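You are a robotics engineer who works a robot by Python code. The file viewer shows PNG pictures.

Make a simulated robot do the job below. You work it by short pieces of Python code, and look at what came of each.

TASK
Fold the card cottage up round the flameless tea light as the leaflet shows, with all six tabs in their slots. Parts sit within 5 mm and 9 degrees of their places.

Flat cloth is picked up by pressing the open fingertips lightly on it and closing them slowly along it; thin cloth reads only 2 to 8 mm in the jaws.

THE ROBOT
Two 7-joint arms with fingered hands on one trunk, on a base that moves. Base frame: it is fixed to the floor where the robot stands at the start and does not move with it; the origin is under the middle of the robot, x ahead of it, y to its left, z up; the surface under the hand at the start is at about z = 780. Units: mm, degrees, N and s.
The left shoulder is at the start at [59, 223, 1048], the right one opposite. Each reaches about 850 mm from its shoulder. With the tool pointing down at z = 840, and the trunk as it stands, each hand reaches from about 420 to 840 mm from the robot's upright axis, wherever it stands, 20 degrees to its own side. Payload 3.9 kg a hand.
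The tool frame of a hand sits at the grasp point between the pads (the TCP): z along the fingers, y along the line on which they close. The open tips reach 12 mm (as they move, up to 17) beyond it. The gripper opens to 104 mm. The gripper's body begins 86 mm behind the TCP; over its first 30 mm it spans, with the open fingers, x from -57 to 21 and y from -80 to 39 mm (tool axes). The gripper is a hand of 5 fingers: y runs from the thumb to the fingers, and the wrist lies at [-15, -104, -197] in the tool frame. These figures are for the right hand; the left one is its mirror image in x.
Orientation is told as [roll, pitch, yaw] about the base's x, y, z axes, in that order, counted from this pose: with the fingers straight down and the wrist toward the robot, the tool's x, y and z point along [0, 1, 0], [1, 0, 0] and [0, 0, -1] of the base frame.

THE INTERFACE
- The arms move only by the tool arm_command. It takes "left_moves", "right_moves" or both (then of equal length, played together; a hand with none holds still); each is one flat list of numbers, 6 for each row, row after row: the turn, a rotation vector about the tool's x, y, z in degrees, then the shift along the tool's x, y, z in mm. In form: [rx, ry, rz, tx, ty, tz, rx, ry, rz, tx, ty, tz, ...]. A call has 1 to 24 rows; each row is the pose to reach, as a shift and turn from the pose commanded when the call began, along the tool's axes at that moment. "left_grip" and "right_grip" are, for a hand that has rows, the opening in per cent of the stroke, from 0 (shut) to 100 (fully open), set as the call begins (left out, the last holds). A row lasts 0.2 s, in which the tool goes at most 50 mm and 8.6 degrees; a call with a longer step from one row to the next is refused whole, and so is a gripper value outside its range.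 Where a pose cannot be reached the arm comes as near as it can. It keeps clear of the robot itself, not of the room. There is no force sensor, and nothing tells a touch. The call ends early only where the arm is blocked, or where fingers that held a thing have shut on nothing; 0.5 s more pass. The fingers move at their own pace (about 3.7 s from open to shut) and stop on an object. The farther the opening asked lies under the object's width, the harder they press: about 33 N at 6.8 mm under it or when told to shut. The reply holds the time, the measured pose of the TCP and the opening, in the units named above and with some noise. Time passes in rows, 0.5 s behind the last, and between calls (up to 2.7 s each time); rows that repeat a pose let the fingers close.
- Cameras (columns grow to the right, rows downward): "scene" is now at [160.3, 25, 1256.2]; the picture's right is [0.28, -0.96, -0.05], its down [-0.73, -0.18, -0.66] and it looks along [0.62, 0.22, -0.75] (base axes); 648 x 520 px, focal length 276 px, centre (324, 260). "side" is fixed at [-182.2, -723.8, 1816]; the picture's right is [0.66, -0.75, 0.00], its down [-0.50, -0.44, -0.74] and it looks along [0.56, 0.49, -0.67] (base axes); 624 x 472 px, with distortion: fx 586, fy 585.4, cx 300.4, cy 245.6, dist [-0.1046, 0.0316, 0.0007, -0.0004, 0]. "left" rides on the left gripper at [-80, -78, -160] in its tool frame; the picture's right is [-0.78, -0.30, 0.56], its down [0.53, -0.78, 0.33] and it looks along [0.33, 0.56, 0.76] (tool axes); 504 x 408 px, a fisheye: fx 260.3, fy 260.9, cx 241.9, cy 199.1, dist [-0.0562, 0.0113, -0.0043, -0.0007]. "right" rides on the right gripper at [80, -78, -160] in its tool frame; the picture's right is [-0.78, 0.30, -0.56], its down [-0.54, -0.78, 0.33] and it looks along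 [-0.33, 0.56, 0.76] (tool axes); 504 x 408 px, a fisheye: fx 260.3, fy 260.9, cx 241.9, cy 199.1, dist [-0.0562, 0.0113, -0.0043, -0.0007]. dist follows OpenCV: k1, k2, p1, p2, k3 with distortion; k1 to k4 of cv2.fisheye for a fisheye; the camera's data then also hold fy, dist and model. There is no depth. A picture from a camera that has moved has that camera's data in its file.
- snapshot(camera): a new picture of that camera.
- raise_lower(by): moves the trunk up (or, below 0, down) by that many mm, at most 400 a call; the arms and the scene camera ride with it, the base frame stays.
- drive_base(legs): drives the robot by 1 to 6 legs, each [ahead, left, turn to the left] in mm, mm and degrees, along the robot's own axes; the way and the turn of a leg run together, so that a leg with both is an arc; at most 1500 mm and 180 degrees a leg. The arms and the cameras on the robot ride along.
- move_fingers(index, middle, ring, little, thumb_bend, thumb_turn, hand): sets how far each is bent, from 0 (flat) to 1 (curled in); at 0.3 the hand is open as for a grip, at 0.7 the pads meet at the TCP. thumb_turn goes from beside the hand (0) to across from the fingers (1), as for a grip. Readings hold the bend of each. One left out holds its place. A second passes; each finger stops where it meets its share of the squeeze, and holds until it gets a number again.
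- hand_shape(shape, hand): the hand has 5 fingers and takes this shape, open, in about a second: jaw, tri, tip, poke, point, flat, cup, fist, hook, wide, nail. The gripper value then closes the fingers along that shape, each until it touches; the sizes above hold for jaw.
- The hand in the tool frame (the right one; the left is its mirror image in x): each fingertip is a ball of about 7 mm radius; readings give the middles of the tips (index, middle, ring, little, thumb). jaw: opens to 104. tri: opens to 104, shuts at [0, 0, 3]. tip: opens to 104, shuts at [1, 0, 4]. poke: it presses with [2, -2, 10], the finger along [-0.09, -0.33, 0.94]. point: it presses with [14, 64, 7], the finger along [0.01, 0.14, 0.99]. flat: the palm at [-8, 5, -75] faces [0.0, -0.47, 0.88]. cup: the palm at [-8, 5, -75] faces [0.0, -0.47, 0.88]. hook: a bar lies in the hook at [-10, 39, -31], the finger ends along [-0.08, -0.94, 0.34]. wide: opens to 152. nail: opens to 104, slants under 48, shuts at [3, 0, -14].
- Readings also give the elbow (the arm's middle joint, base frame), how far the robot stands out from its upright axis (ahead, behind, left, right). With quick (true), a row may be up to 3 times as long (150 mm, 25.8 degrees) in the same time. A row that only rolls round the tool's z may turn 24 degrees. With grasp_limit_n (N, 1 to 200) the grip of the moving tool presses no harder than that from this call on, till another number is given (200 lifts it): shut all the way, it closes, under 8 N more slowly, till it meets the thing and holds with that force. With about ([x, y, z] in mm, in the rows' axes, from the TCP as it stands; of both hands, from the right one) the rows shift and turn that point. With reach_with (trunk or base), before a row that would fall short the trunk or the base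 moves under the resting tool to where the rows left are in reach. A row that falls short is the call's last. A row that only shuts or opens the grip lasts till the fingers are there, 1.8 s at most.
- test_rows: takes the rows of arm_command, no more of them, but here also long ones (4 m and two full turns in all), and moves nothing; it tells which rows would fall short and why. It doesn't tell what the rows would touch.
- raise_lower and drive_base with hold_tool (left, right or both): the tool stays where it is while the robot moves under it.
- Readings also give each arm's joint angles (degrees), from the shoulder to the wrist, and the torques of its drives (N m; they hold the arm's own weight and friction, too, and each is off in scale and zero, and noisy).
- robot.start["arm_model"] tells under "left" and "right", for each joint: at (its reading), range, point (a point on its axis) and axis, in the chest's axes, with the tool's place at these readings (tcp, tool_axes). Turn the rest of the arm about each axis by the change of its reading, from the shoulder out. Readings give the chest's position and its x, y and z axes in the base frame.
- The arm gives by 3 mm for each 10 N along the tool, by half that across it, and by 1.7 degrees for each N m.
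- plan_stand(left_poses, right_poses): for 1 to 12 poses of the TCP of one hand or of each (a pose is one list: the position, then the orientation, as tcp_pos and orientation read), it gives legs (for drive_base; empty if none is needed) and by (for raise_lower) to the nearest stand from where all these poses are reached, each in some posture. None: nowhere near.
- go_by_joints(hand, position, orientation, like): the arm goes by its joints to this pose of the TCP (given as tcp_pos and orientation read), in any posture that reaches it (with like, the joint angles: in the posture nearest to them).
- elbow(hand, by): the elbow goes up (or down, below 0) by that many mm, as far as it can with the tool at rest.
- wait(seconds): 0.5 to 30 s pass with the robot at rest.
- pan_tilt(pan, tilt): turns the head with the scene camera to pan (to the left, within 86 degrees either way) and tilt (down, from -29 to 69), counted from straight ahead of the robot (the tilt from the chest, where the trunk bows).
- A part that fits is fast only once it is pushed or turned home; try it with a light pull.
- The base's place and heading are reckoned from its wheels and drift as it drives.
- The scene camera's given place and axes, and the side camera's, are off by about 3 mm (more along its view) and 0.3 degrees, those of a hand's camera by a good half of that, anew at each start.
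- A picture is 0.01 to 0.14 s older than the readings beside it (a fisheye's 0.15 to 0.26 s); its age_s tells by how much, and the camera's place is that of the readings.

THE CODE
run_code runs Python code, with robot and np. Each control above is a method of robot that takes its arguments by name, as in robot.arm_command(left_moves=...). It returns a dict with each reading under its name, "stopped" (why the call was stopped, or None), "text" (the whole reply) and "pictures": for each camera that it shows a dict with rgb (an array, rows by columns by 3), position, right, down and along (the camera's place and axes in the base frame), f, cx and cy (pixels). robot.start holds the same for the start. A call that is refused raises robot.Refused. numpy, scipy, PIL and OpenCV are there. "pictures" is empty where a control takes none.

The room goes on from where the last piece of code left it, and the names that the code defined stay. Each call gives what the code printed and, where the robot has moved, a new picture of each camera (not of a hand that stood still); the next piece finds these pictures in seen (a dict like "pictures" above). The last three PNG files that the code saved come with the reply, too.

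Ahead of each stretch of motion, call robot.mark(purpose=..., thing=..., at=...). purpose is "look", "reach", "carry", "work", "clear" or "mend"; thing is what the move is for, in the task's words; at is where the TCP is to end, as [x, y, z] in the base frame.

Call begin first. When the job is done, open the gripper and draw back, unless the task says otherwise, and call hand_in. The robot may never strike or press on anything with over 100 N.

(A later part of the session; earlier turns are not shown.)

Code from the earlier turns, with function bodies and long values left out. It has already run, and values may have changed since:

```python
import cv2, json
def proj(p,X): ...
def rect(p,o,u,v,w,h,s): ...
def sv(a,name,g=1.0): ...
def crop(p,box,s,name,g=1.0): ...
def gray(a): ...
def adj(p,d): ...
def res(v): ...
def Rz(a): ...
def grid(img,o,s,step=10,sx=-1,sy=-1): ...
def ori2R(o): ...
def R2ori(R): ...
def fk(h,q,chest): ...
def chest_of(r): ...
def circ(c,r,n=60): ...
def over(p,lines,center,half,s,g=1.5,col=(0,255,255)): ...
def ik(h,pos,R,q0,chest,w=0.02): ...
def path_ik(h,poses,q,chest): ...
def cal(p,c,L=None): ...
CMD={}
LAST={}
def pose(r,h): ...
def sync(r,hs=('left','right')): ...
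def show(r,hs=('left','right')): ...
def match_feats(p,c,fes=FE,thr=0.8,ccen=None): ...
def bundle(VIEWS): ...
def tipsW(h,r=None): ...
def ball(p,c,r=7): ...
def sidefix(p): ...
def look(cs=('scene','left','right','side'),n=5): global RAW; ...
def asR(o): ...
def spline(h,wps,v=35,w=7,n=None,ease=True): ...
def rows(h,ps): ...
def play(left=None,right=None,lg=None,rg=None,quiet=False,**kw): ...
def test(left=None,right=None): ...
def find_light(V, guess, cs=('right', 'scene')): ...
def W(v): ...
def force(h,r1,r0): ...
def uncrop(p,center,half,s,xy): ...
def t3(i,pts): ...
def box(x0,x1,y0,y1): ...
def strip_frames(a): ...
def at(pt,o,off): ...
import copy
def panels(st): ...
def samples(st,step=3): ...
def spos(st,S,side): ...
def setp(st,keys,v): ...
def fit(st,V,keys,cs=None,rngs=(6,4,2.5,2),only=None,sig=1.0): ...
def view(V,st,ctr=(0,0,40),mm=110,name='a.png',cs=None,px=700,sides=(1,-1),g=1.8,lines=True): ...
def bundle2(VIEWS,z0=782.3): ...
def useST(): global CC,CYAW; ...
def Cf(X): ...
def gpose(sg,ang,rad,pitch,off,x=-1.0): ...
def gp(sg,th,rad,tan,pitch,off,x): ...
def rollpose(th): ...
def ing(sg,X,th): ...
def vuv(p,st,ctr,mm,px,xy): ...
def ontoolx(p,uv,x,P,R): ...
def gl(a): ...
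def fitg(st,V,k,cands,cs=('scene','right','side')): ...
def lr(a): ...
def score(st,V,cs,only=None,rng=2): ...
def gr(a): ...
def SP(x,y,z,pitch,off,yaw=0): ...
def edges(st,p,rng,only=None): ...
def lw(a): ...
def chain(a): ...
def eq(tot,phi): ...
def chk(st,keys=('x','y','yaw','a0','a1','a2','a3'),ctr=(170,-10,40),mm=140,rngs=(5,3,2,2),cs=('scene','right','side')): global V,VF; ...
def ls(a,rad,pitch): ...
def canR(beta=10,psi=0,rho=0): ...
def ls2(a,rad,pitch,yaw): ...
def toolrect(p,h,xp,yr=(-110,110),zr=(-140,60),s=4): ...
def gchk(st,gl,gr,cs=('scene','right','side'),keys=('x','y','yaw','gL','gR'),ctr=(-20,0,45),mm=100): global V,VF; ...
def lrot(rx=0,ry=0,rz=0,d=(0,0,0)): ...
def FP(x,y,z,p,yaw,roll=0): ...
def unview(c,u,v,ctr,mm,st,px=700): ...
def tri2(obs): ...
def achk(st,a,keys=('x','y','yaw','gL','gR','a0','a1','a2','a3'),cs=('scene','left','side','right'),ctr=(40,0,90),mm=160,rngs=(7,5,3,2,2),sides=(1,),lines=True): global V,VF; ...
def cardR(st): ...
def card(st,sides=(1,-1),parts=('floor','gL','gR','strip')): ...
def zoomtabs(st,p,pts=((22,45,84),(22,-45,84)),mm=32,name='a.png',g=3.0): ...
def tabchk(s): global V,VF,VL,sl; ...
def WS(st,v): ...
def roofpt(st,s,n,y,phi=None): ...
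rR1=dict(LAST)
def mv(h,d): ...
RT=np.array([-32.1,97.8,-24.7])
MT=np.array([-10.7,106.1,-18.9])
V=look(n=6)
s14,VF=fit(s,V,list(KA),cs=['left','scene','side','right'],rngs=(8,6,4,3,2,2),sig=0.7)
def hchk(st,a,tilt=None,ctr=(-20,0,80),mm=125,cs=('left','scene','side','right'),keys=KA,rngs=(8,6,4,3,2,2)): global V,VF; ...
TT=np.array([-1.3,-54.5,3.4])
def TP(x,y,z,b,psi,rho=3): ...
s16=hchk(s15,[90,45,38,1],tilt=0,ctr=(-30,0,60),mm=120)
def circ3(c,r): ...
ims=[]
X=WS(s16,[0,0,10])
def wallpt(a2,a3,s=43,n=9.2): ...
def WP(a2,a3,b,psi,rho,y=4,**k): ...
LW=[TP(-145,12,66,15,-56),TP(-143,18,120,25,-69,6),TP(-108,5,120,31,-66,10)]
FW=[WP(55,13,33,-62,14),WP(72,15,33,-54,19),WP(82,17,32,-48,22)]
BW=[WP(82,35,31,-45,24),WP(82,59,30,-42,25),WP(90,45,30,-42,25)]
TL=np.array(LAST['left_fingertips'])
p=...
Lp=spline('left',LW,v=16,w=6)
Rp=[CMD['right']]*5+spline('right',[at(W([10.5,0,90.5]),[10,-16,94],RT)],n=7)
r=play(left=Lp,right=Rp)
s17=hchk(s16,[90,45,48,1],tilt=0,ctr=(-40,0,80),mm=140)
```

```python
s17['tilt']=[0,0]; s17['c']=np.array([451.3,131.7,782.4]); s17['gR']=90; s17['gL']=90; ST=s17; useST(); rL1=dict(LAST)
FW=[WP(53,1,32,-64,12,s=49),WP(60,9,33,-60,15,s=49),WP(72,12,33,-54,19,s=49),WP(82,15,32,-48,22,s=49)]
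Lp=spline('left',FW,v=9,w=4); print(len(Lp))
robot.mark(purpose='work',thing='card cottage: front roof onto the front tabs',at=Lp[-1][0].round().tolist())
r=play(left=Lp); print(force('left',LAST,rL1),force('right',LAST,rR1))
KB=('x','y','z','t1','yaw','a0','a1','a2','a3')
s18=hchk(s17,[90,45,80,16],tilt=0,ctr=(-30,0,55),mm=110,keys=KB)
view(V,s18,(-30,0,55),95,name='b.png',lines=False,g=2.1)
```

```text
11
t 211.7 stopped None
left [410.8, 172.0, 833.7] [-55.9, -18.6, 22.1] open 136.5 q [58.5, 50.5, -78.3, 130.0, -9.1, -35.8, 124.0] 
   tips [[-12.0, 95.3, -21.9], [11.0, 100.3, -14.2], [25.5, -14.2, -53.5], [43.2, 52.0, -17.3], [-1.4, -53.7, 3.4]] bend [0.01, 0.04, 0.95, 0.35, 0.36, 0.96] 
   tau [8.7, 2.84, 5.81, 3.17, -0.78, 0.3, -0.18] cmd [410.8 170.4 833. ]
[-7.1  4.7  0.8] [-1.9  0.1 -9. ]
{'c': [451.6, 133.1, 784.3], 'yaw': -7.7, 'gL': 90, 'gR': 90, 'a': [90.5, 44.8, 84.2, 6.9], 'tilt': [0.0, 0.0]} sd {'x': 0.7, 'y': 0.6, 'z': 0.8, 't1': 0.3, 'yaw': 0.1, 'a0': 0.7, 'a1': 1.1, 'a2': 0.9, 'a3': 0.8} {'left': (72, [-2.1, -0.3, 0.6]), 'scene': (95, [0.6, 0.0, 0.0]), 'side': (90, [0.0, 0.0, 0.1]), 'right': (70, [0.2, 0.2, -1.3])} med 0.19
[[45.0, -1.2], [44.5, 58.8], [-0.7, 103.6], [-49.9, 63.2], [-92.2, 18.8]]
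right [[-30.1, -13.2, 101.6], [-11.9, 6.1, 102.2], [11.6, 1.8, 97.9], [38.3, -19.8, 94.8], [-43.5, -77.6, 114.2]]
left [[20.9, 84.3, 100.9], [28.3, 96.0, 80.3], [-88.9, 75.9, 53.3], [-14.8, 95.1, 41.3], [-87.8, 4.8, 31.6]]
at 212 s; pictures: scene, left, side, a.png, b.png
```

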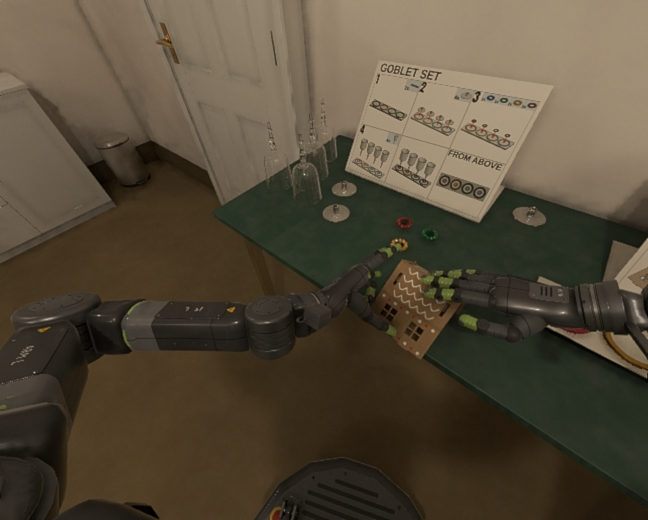

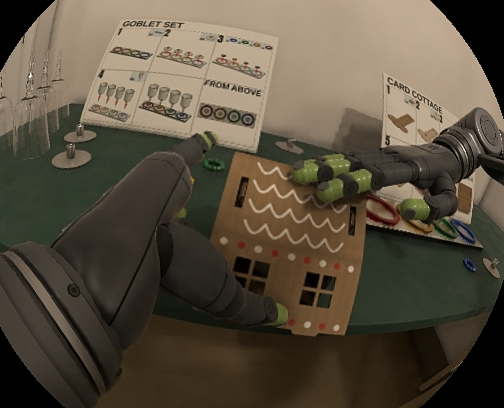

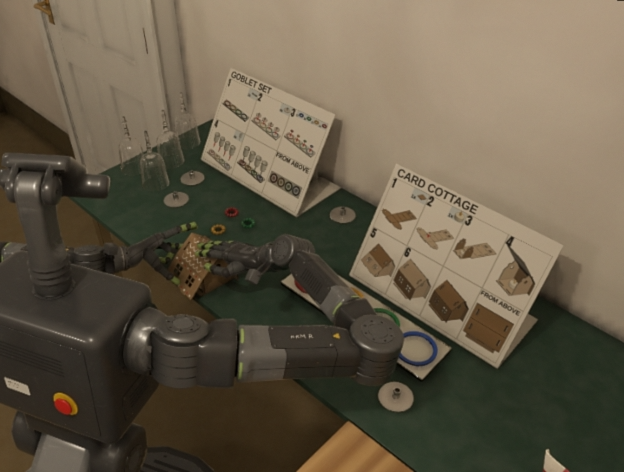

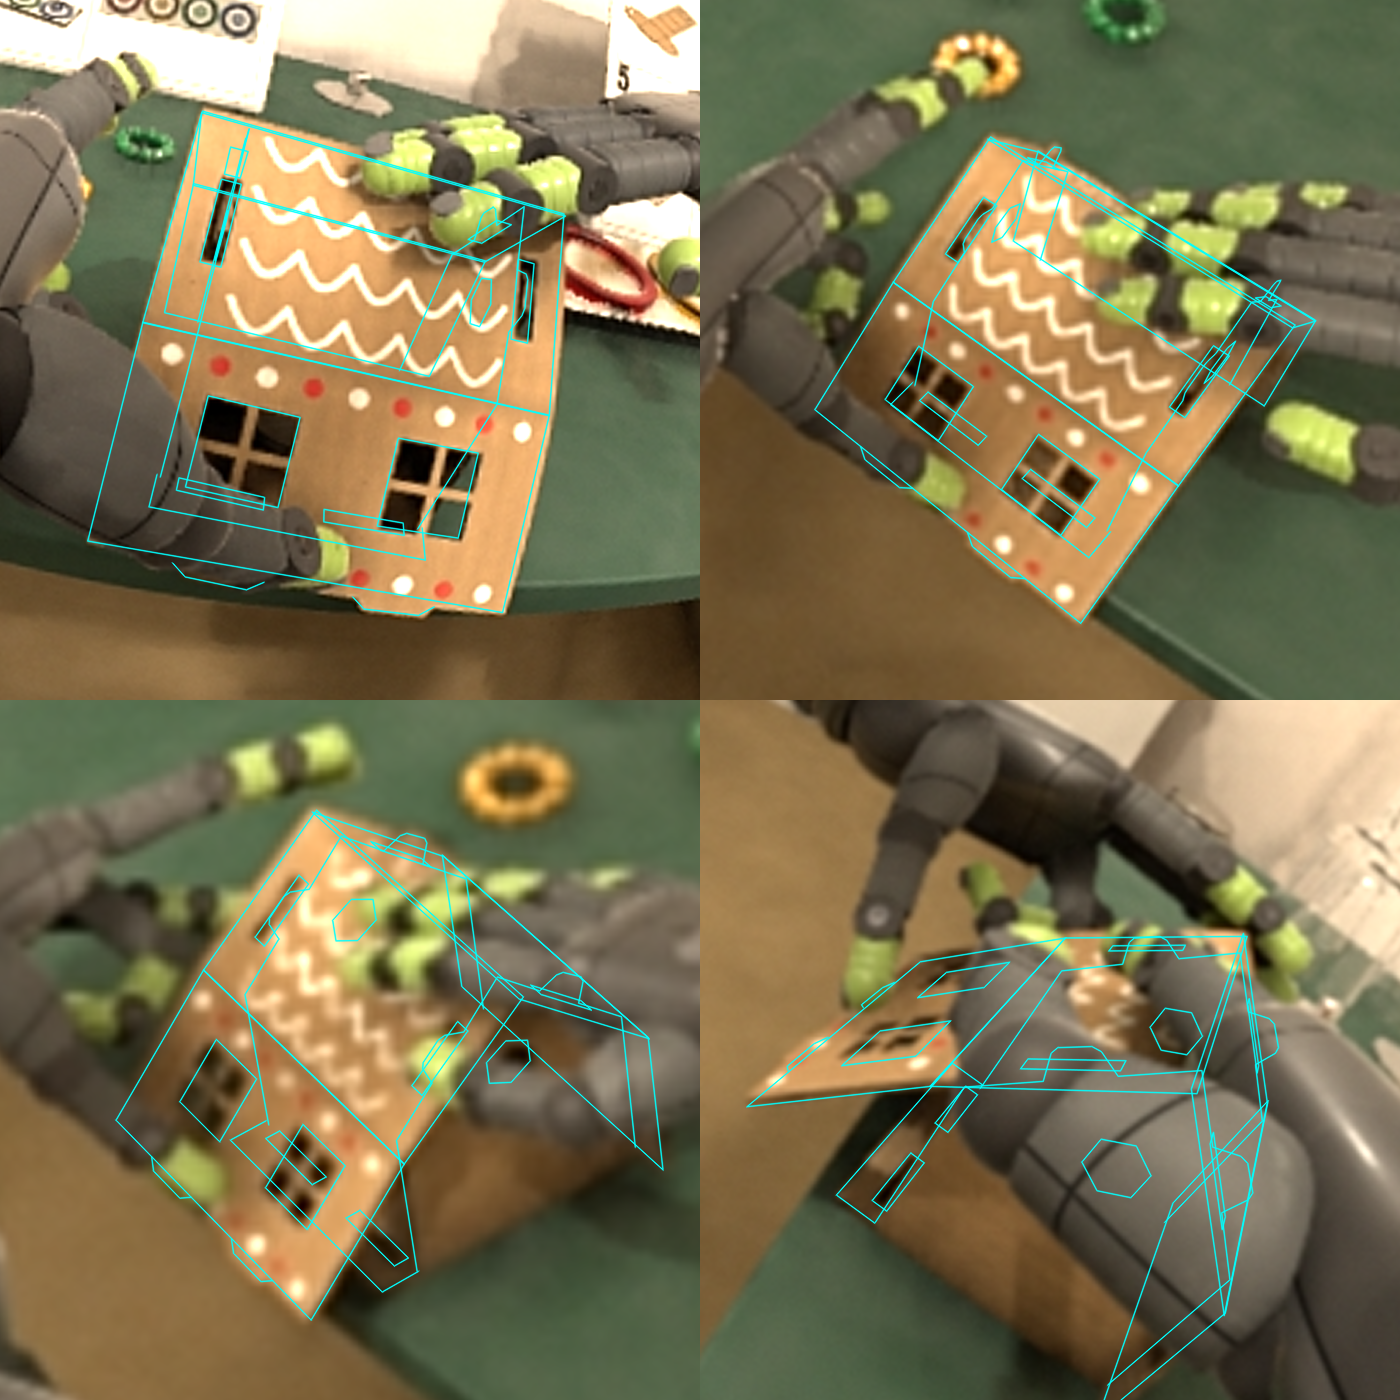

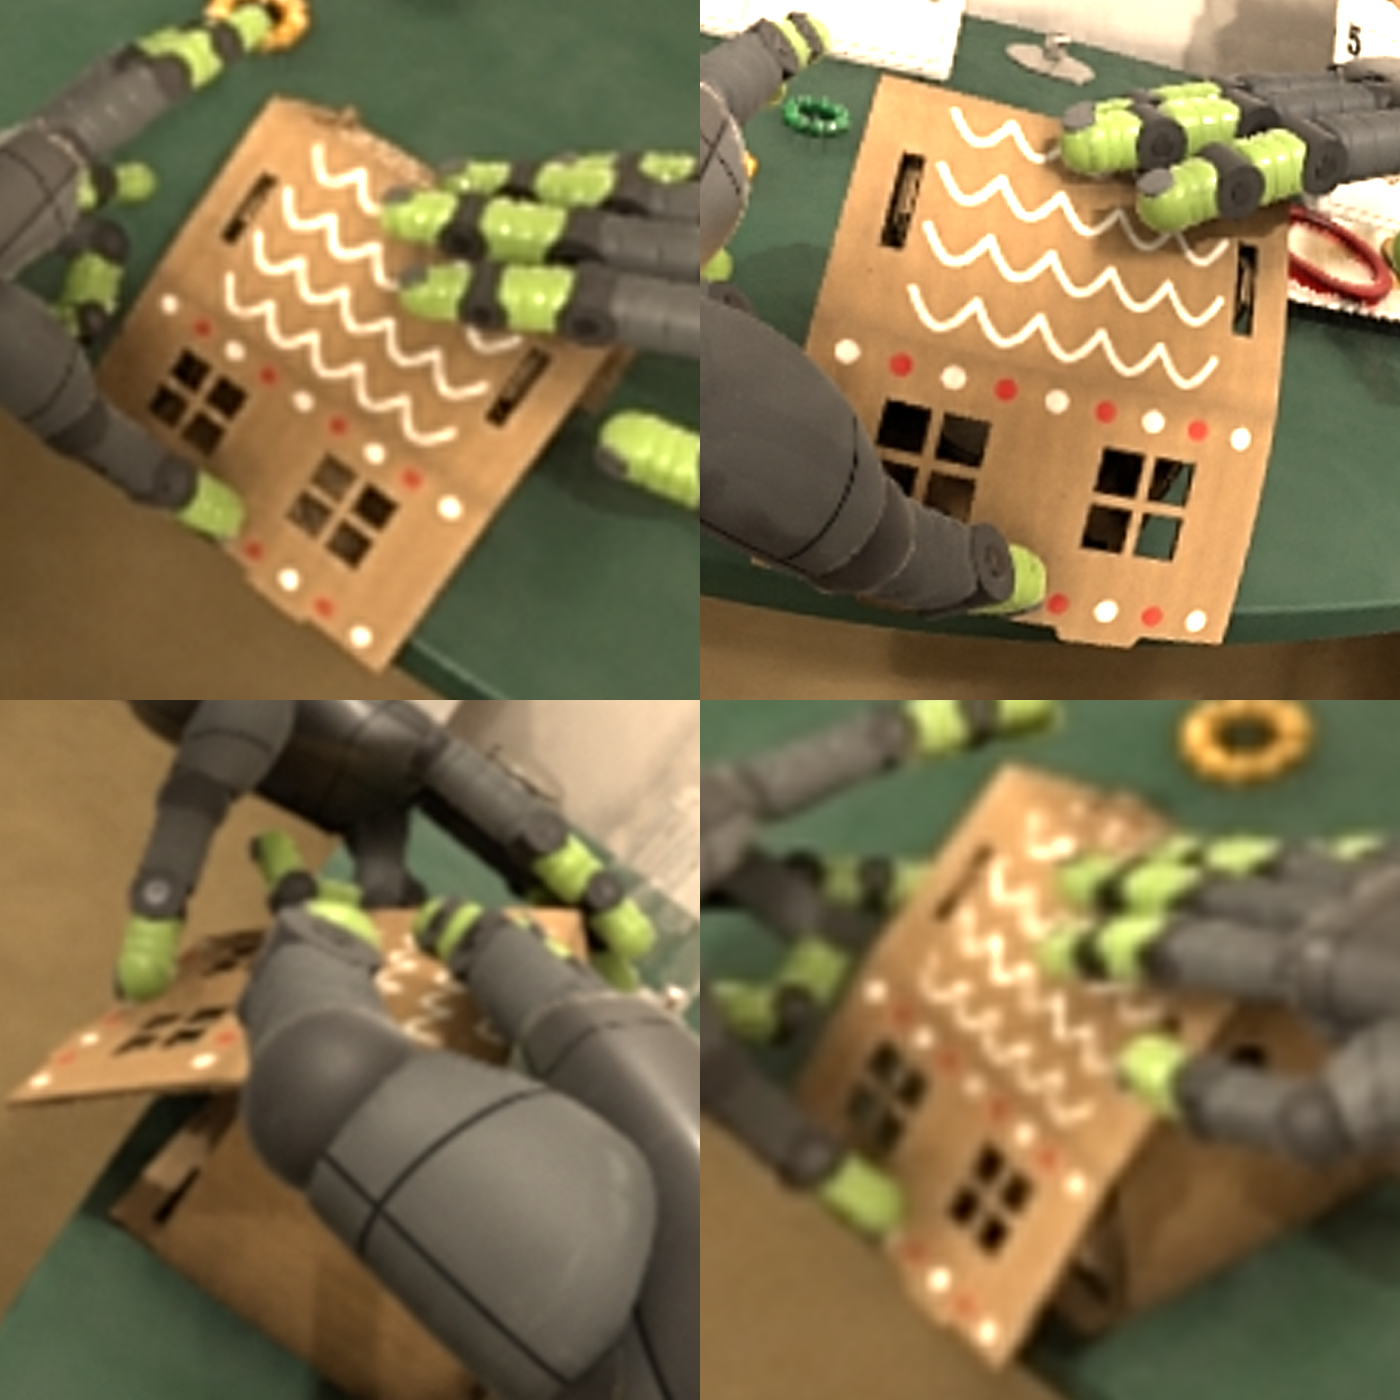

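```python
BW=[WP(82,26,32,-47,22,s=48,n=8.5),WP(82,38,31,-46,23,s=46.5,n=8),WP(82,49,31,-45,24,s=45.5,n=8),WP(82,58,30,-44,24,s=45,n=8)]
Lp=spline('left',BW,v=4.5,w=3); print(len(Lp))
robot.mark(purpose='work',thing='card cottage: front wall',at=Lp[-1][0].round().tolist())
rL2=dict(LAST)
r=play(left=Lp); print(force('left',LAST,rL2),force('right',LAST,rR1))
s19=hchk(s18,[90,45,84,52],tilt=0,ctr=(-25,0,50),mm=100,keys=KB)
view(V,s19,(-30,0,45),85,name='b.png',lines=False,g=2.1)
```

```text
9
t 214.0 stopped None
left [440.2, 168.0, 821.1] [-57.0, -20.6, 25.2] open 140.4 q [54.9, 45.1, -75.6, 124.2, -14.4, -36.0, 125.0] 
   tips [[-12.0, 95.3, -21.9], [11.0, 100.3, -14.2], [25.5, -14.2, -53.5], [43.2, 52.0, -17.3], [-1.0, -58.2, 1.9]] bend [0.01, 0.04, 0.95, 0.35, 0.35, 0.97] 
   tau [9.98, 1.94, 6.51, 3.62, -0.91, 0.1, -0.13] cmd [441.8 168.3 822.2]
[ 2.2 -0.4  1.3] [-3.1 -0.8 -6. ]
{'c': [449.0, 135.6, 784.0], 'yaw': -5.2, 'gL': 90, 'gR': 90, 'a': [83.2, 52.0, 92.0, 23.8], 'tilt': [0.0, 0.1]} sd {'x': 0.6, 'y': 0.7, 'z': 0.6, 't1': 0.4, 'yaw': 0.1, 'a0': 0.6, 'a1': 1.0, 'a2': 0.9, 'a3': 0.8} {'left': (98, [-0.4, -1.1, -0.2]), 'scene': (94, [0.5, 0.2, -0.1]), 'side': (88, [0.1, 0.0, 0.0]), 'right': (54, [-0.1, 0.5, 0.3])} med 0.3
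[[45.0, -1.2], [52.1, 58.4], [7.0, 103.2], [-36.3, 56.6], [-56.3, -1.4]]
right [[-27.7, -12.8, 99.9], [-8.6, 2.9, 95.6], [17.5, 1.4, 100.4], [41.8, -23.4, 92.6], [-44.2, -77.0, 111.1]]
left [[52.5, 82.9, 91.3], [60.6, 94.7, 71.1], [-55.3, 74.1, 39.3], [19.2, 93.7, 30.4], [-57.6, 2.2, 16.3]]
at 214 s; pictures: scene, left, side, a.png, b.png
```

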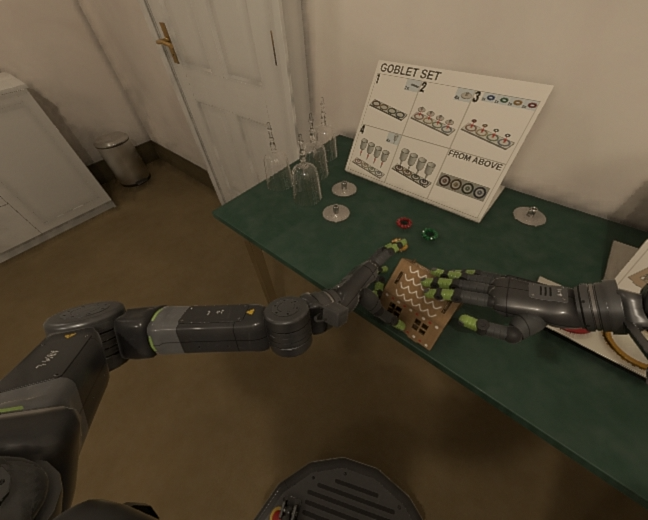

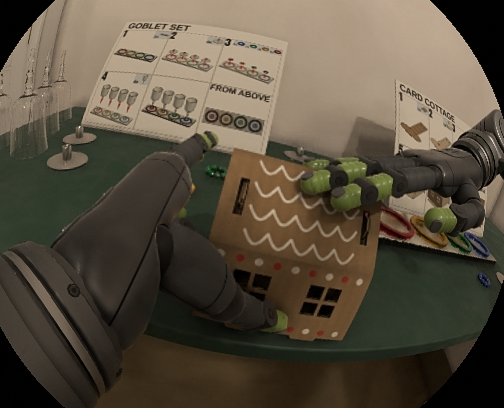

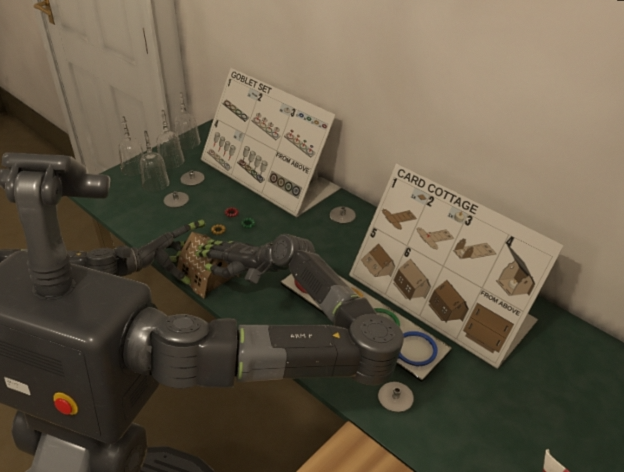

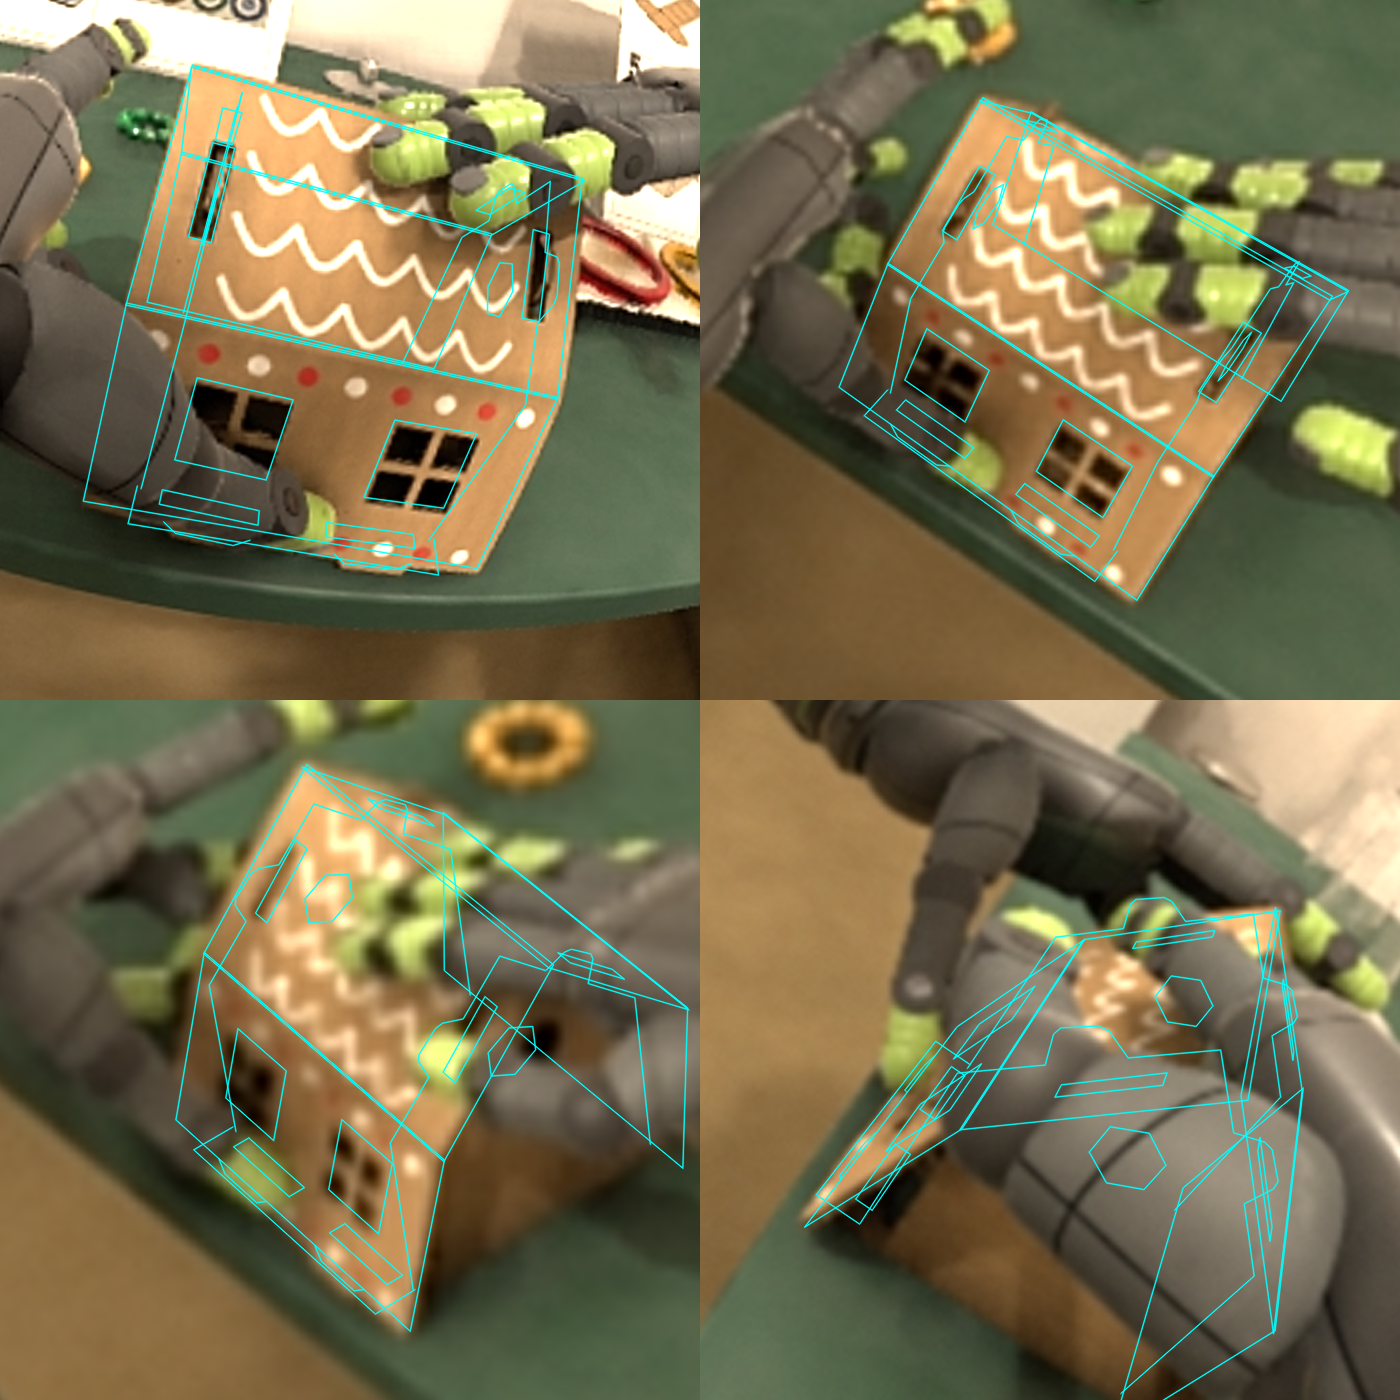

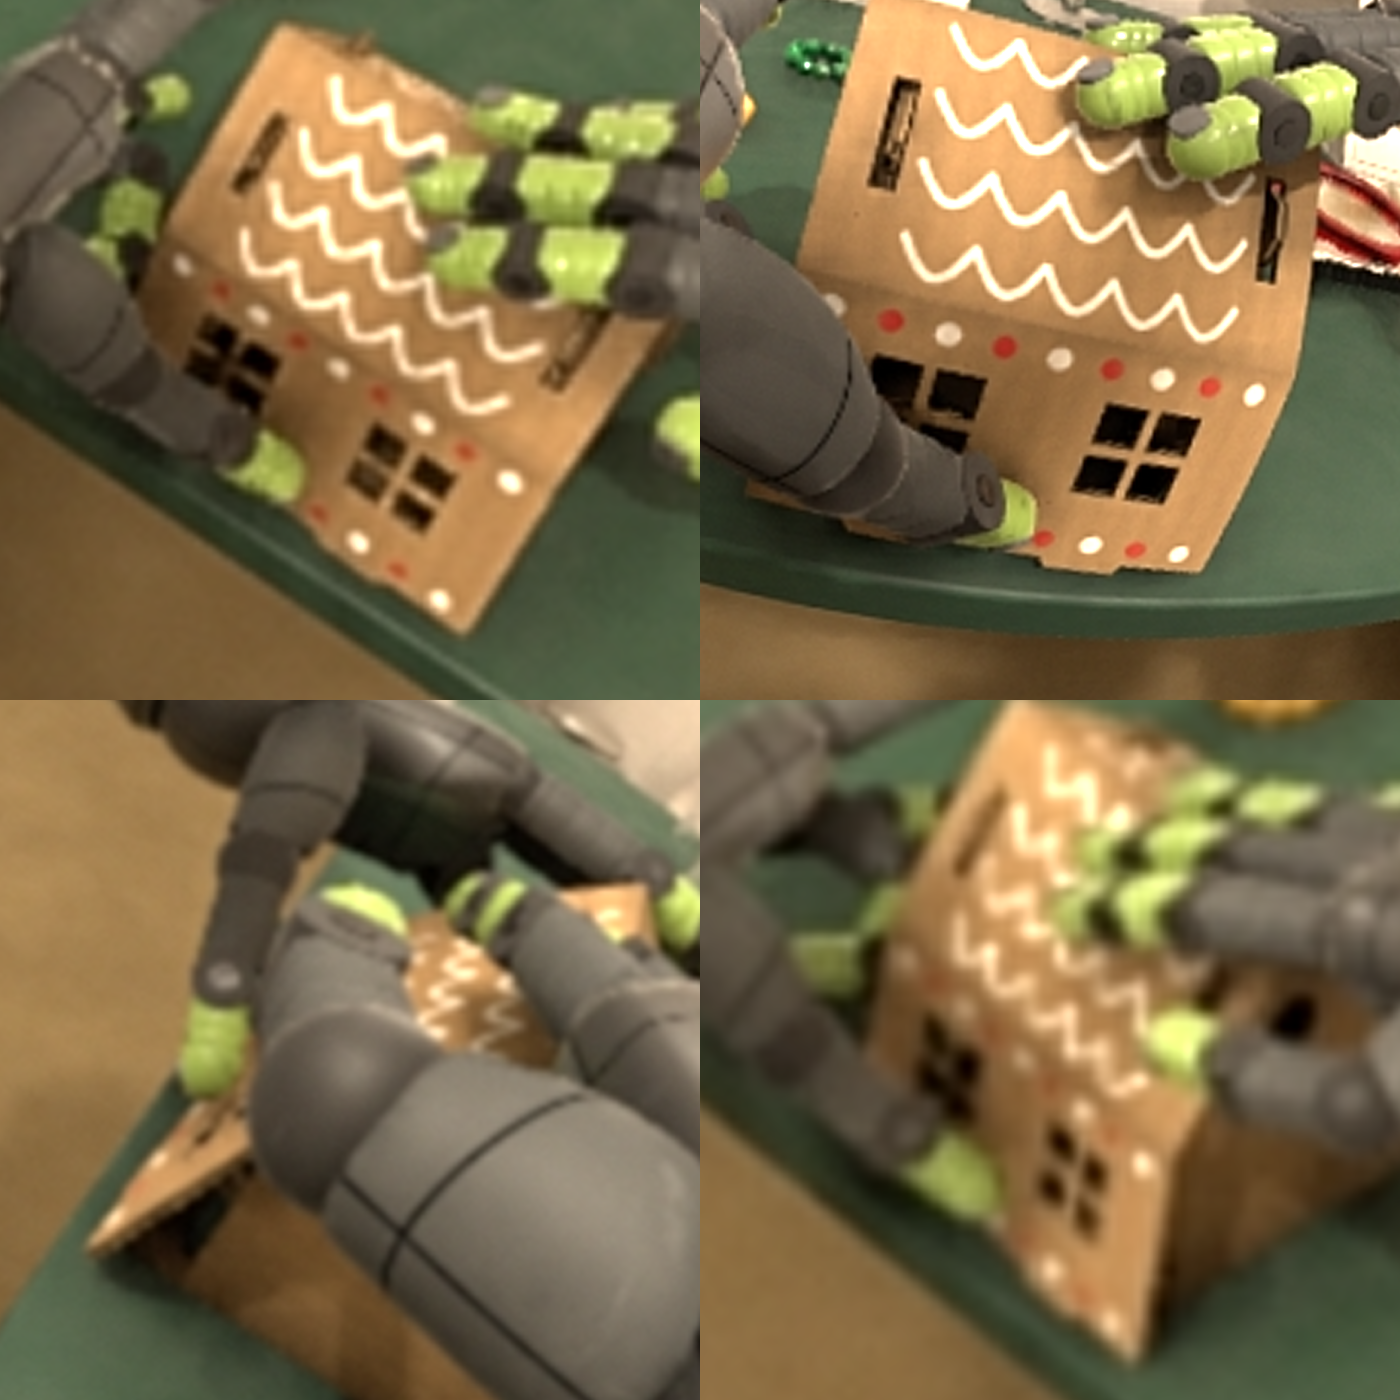

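```python
s=copy.deepcopy(s19); s['c']=np.array([456.5,134.8,783.5]); s['yaw']=-5.2
KC=('x','y','z','t1','yaw','a2','a3')
s20=hchk(s,[90,45,90,27],ctr=(-25,0,50),mm=100,keys=KC,rngs=(5,4,3,2,2))
V2=look(('right','side'),n=12)
pr=dict(VF['right']); pr['rgb']=V2['right']['rgb']
zoomtabs(s20,pr,pts=((-55,-45,8),(20,-45,15)),mm=30,name='b.png',g=4.5)
show(LAST,['right'])
```

```text
{'c': [457.2, 134.8, 783.1], 'yaw': -5.1, 'gL': 90, 'gR': 90, 'a': [90.0, 45.0, 91.3, 24.1], 'tilt': [0.0, -0.6]} sd {'x': 0.7, 'y': 0.8, 'z': 0.7, 't1': 0.4, 'yaw': 0.1, 'a2': 0.4, 'a3': 0.7} {'left': (79, [-0.4, -1.0, -0.3]), 'scene': (80, [0.6, 0.2, -0.1]), 'side': (79, [0.1, 0.1, 0.1]), 'right': (41, [-0.2, 0.4, 0.4])} med 0.28
[[45.0, -1.2], [45.0, 58.8], [-0.0, 103.8], [-44.0, 57.8], [-64.6, 0.1]]
right [[-34.7, -12.8, 101.2], [-15.7, 2.9, 96.6], [10.5, 1.3, 101.1], [34.7, -23.5, 93.1], [-51.1, -77.0, 112.6]]
left [[45.4, 82.9, 91.6], [53.3, 94.6, 71.3], [-63.0, 74.1, 40.9], [11.4, 93.7, 31.1], [-65.6, 2.2, 18.0]]
t 214.0 stopped None
right [433.4, 40.7, 829.9] [10.2, -16.9, 93.4] open 51.3 q [79.2, 65.5, -77.6, 117.0, 116.1, -43.5, -35.0] 
   tips [[12.6, 97.2, -25.1], [-9.7, 108.1, -21.1], [-33.8, 104.3, -31.7], [-53.7, 75.1, -36.0], [43.1, 42.1, -48.6]] bend [0.0, 0.0, 0.0, 0.01, 0.98, 0.04] 
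   tau [8.47, 2.88, 2.71, 3.04, 0.24, -0.56, 0.0] cmd [432.   38.6 827.9]
at 214 s; pictures: a.png, b.png
```

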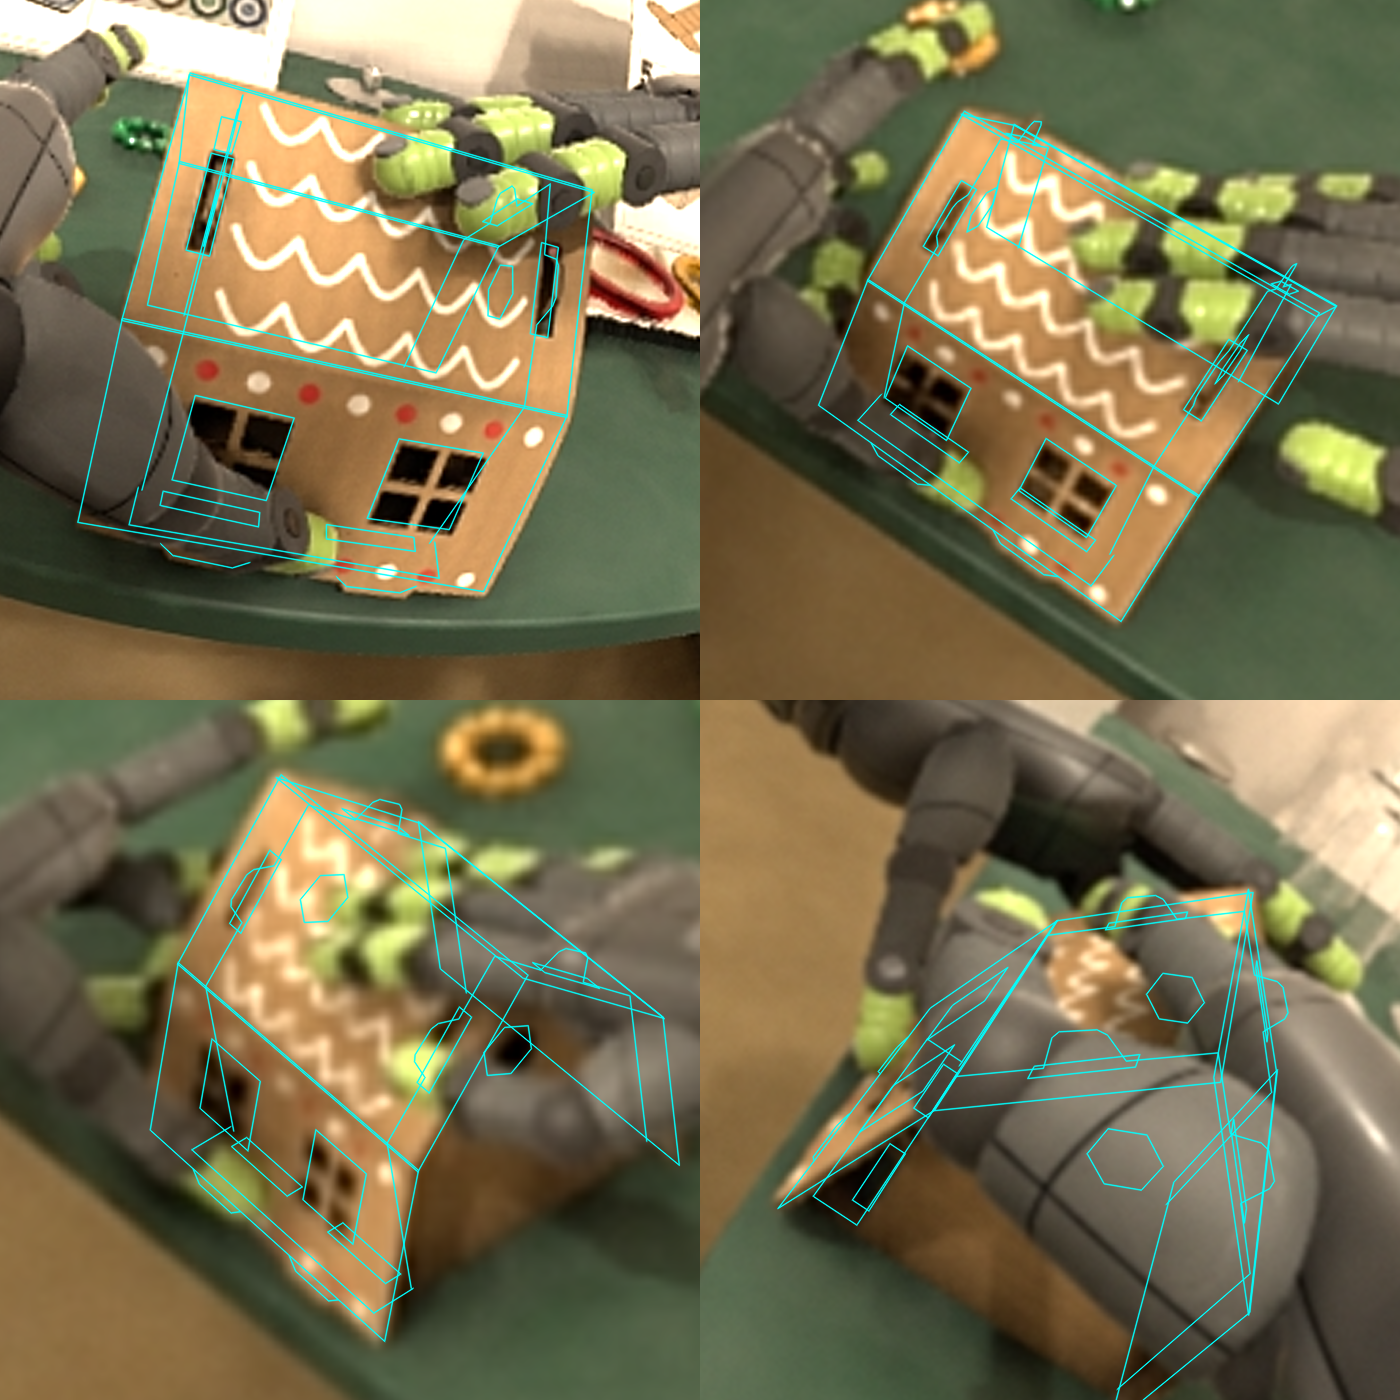

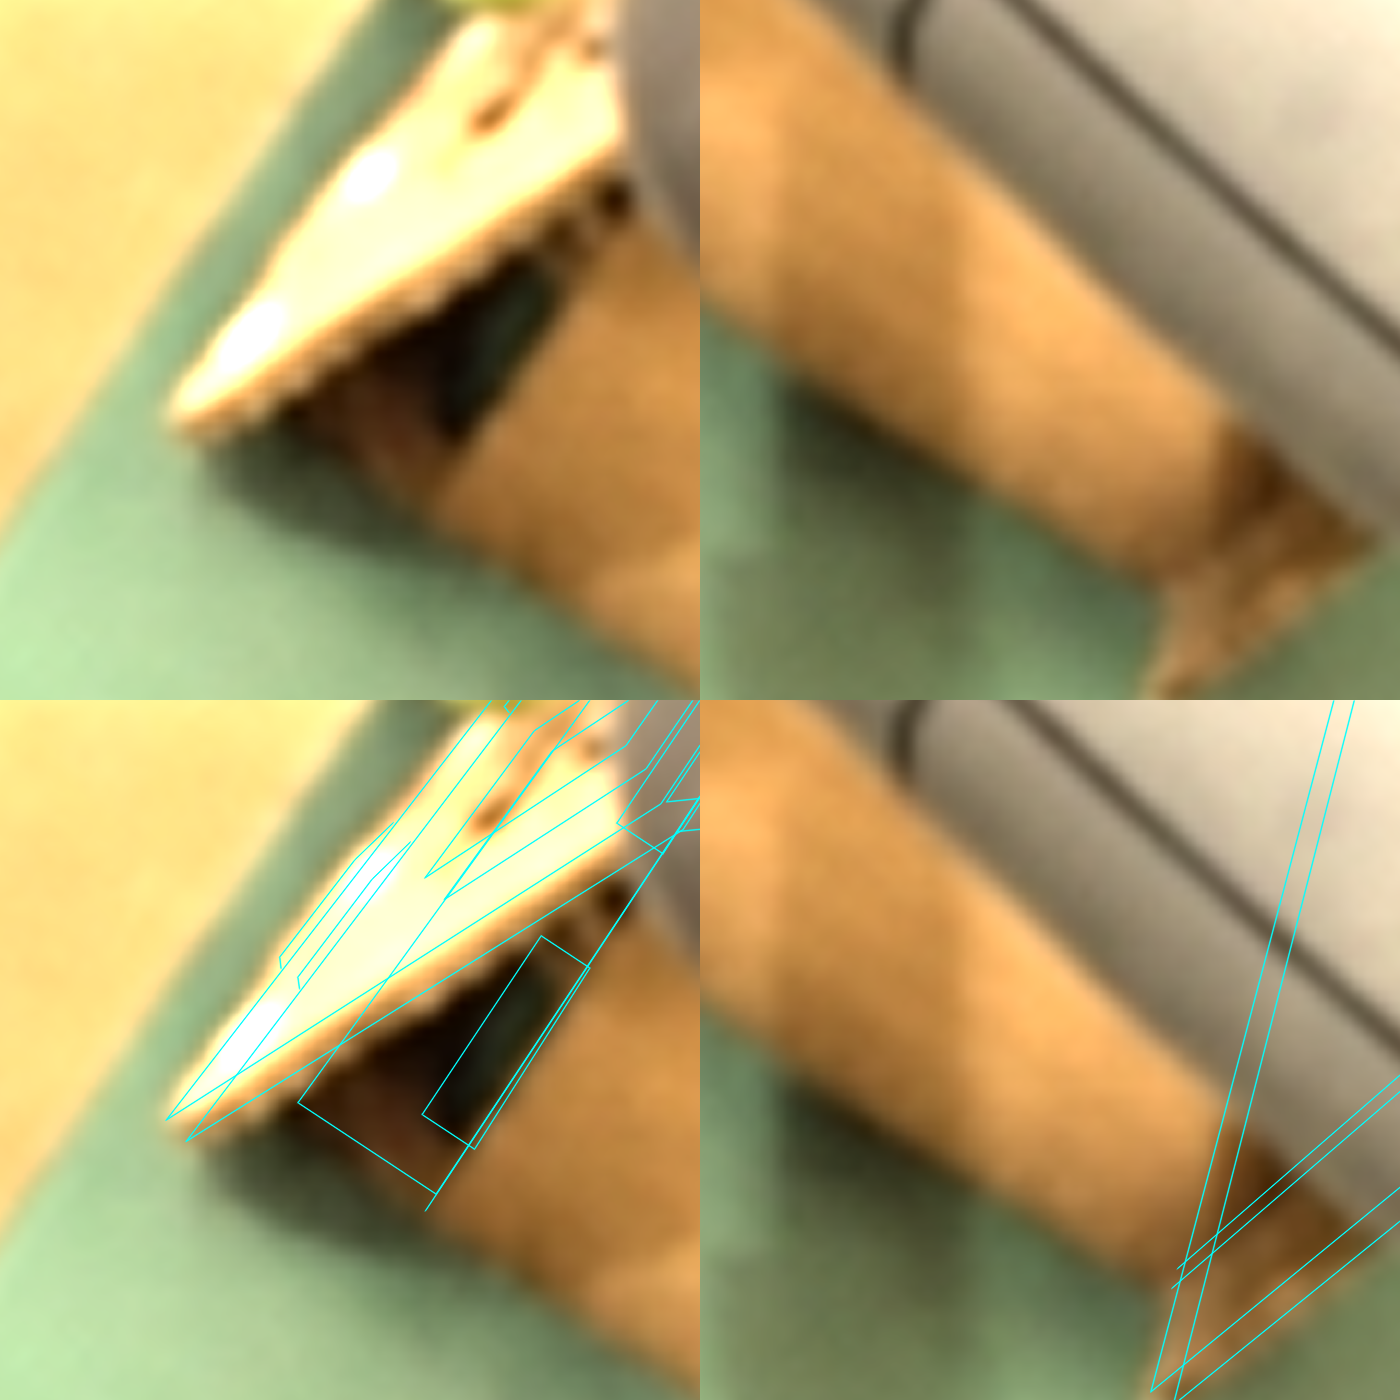

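```python
s20['tilt']=[0,0]; s20['c']=np.array([456.8,134.8,782.4]); ST=s20; useST()
print(Cf(CMD['left'][0]+CMD['left'][1]@TT).round(1))
Rp=spline('right',[mv('right',[3,0,-10])],n=4)
Lp=[CMD['left']]*3+spline('left',[mv('left',[13,0,-0.5])],n=7)
robot.mark(purpose='work',thing='card cottage: front wall into the floor slots',at=Lp[-1][0].round().tolist())
r=play(left=Lp,right=Rp); print(force('left',LAST,rL2),force('right',LAST,rR1))
s21=hchk(s20,[90,45,90,36],ctr=(-25,0,50),mm=100,keys=KC,rngs=(7,5,4,3,2,2))
V2=look(('right','left'),n=10)
ims=[]
for c,q,mm,g in (('right',(-52,-45,10),32,4),('left',(-52,-25,10),42,2.5)):
    p=V2[c]; X=WS(s21,q); hh=int(np.abs(proj(p,ball(p,X,mm))-proj(p,X)).max()); ims.append(cv2.resize(over(p,[],X,hh,350/hh,g),(700,700)))
sv(np.hstack(ims),'b.png')
```

```text
[-59.8   3.1  20. ]
t 216.5 stopped None
left [452.2, 168.4, 821.2] [-57.5, -20.3, 24.9] open 143.3 q [56.6, 43.8, -76.5, 121.4, -14.0, -34.5, 126.0] 
   tips [[-12.0, 95.3, -21.9], [11.0, 100.3, -14.2], [25.5, -14.2, -53.5], [43.2, 52.0, -17.3], [-1.0, -62.3, 0.9]] bend [0.01, 0.04, 0.95, 0.35, 0.35, 0.97] 
   tau [11.78, 2.29, 6.96, 2.84, -0.88, -0.11, -0.15] cmd [454.7 167.2 821.7]
right [436.0, 39.9, 823.5] [9.6, -17.8, 93.5] open 51.8 q [77.4, 65.5, -77.3, 115.9, 117.1, -42.5, -37.8] 
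   tips [[12.6, 97.2, -25.1], [-10.9, 110.2, -23.9], [-35.0, 106.1, -36.2], [-53.7, 75.1, -36.0], [43.1, 42.1, -48.6]] bend [0.0, 0.0, 0.0, 0.01, 0.99, 0.07] 
   tau [6.32, 3.78, 0.69, 2.37, -0.27, -1.35, 0.11] cmd [435.   38.4 817.9]
[ 5.  -0.2  1.7] [ -3.6  -2.9 -10.5]
{'c': [458.5, 134.4, 782.9], 'yaw': -4.4, 'gL': 90, 'gR': 90, 'a': [90.0, 45.0, 92.3, 30.5], 'tilt': [0.0, 1.1]} sd {'x': 0.7, 'y': 0.6, 'z': 0.8, 't1': 0.3, 'yaw': 0.1, 'a2': 0.4, 'a3': 0.6} {'left': (95, [-2.6, -0.3, 0.7]), 'scene': (86, [0.6, 0.0, -0.9]), 'side': (95, [0.1, 0.1, -0.1]), 'right': (52, [0.2, 0.2, 0.1])} med 0.31
[[45.0, -1.2], [45.0, 58.8], [-0.0, 103.8], [-43.2, 57.0], [-56.2, -2.9]]
right [[-36.7, -13.5, 95.2], [-15.9, 3.5, 94.7], [10.5, 0.7, 101.7], [32.8, -25.0, 89.5], [-54.4, -77.6, 104.9]]
left [[54.9, 84.0, 92.9], [63.6, 95.4, 72.8], [-52.2, 77.0, 39.2], [22.8, 94.9, 31.3], [-59.6, 3.7, 15.9]]
at 216 s; pictures: scene, right, left, side, a.png, b.png
```

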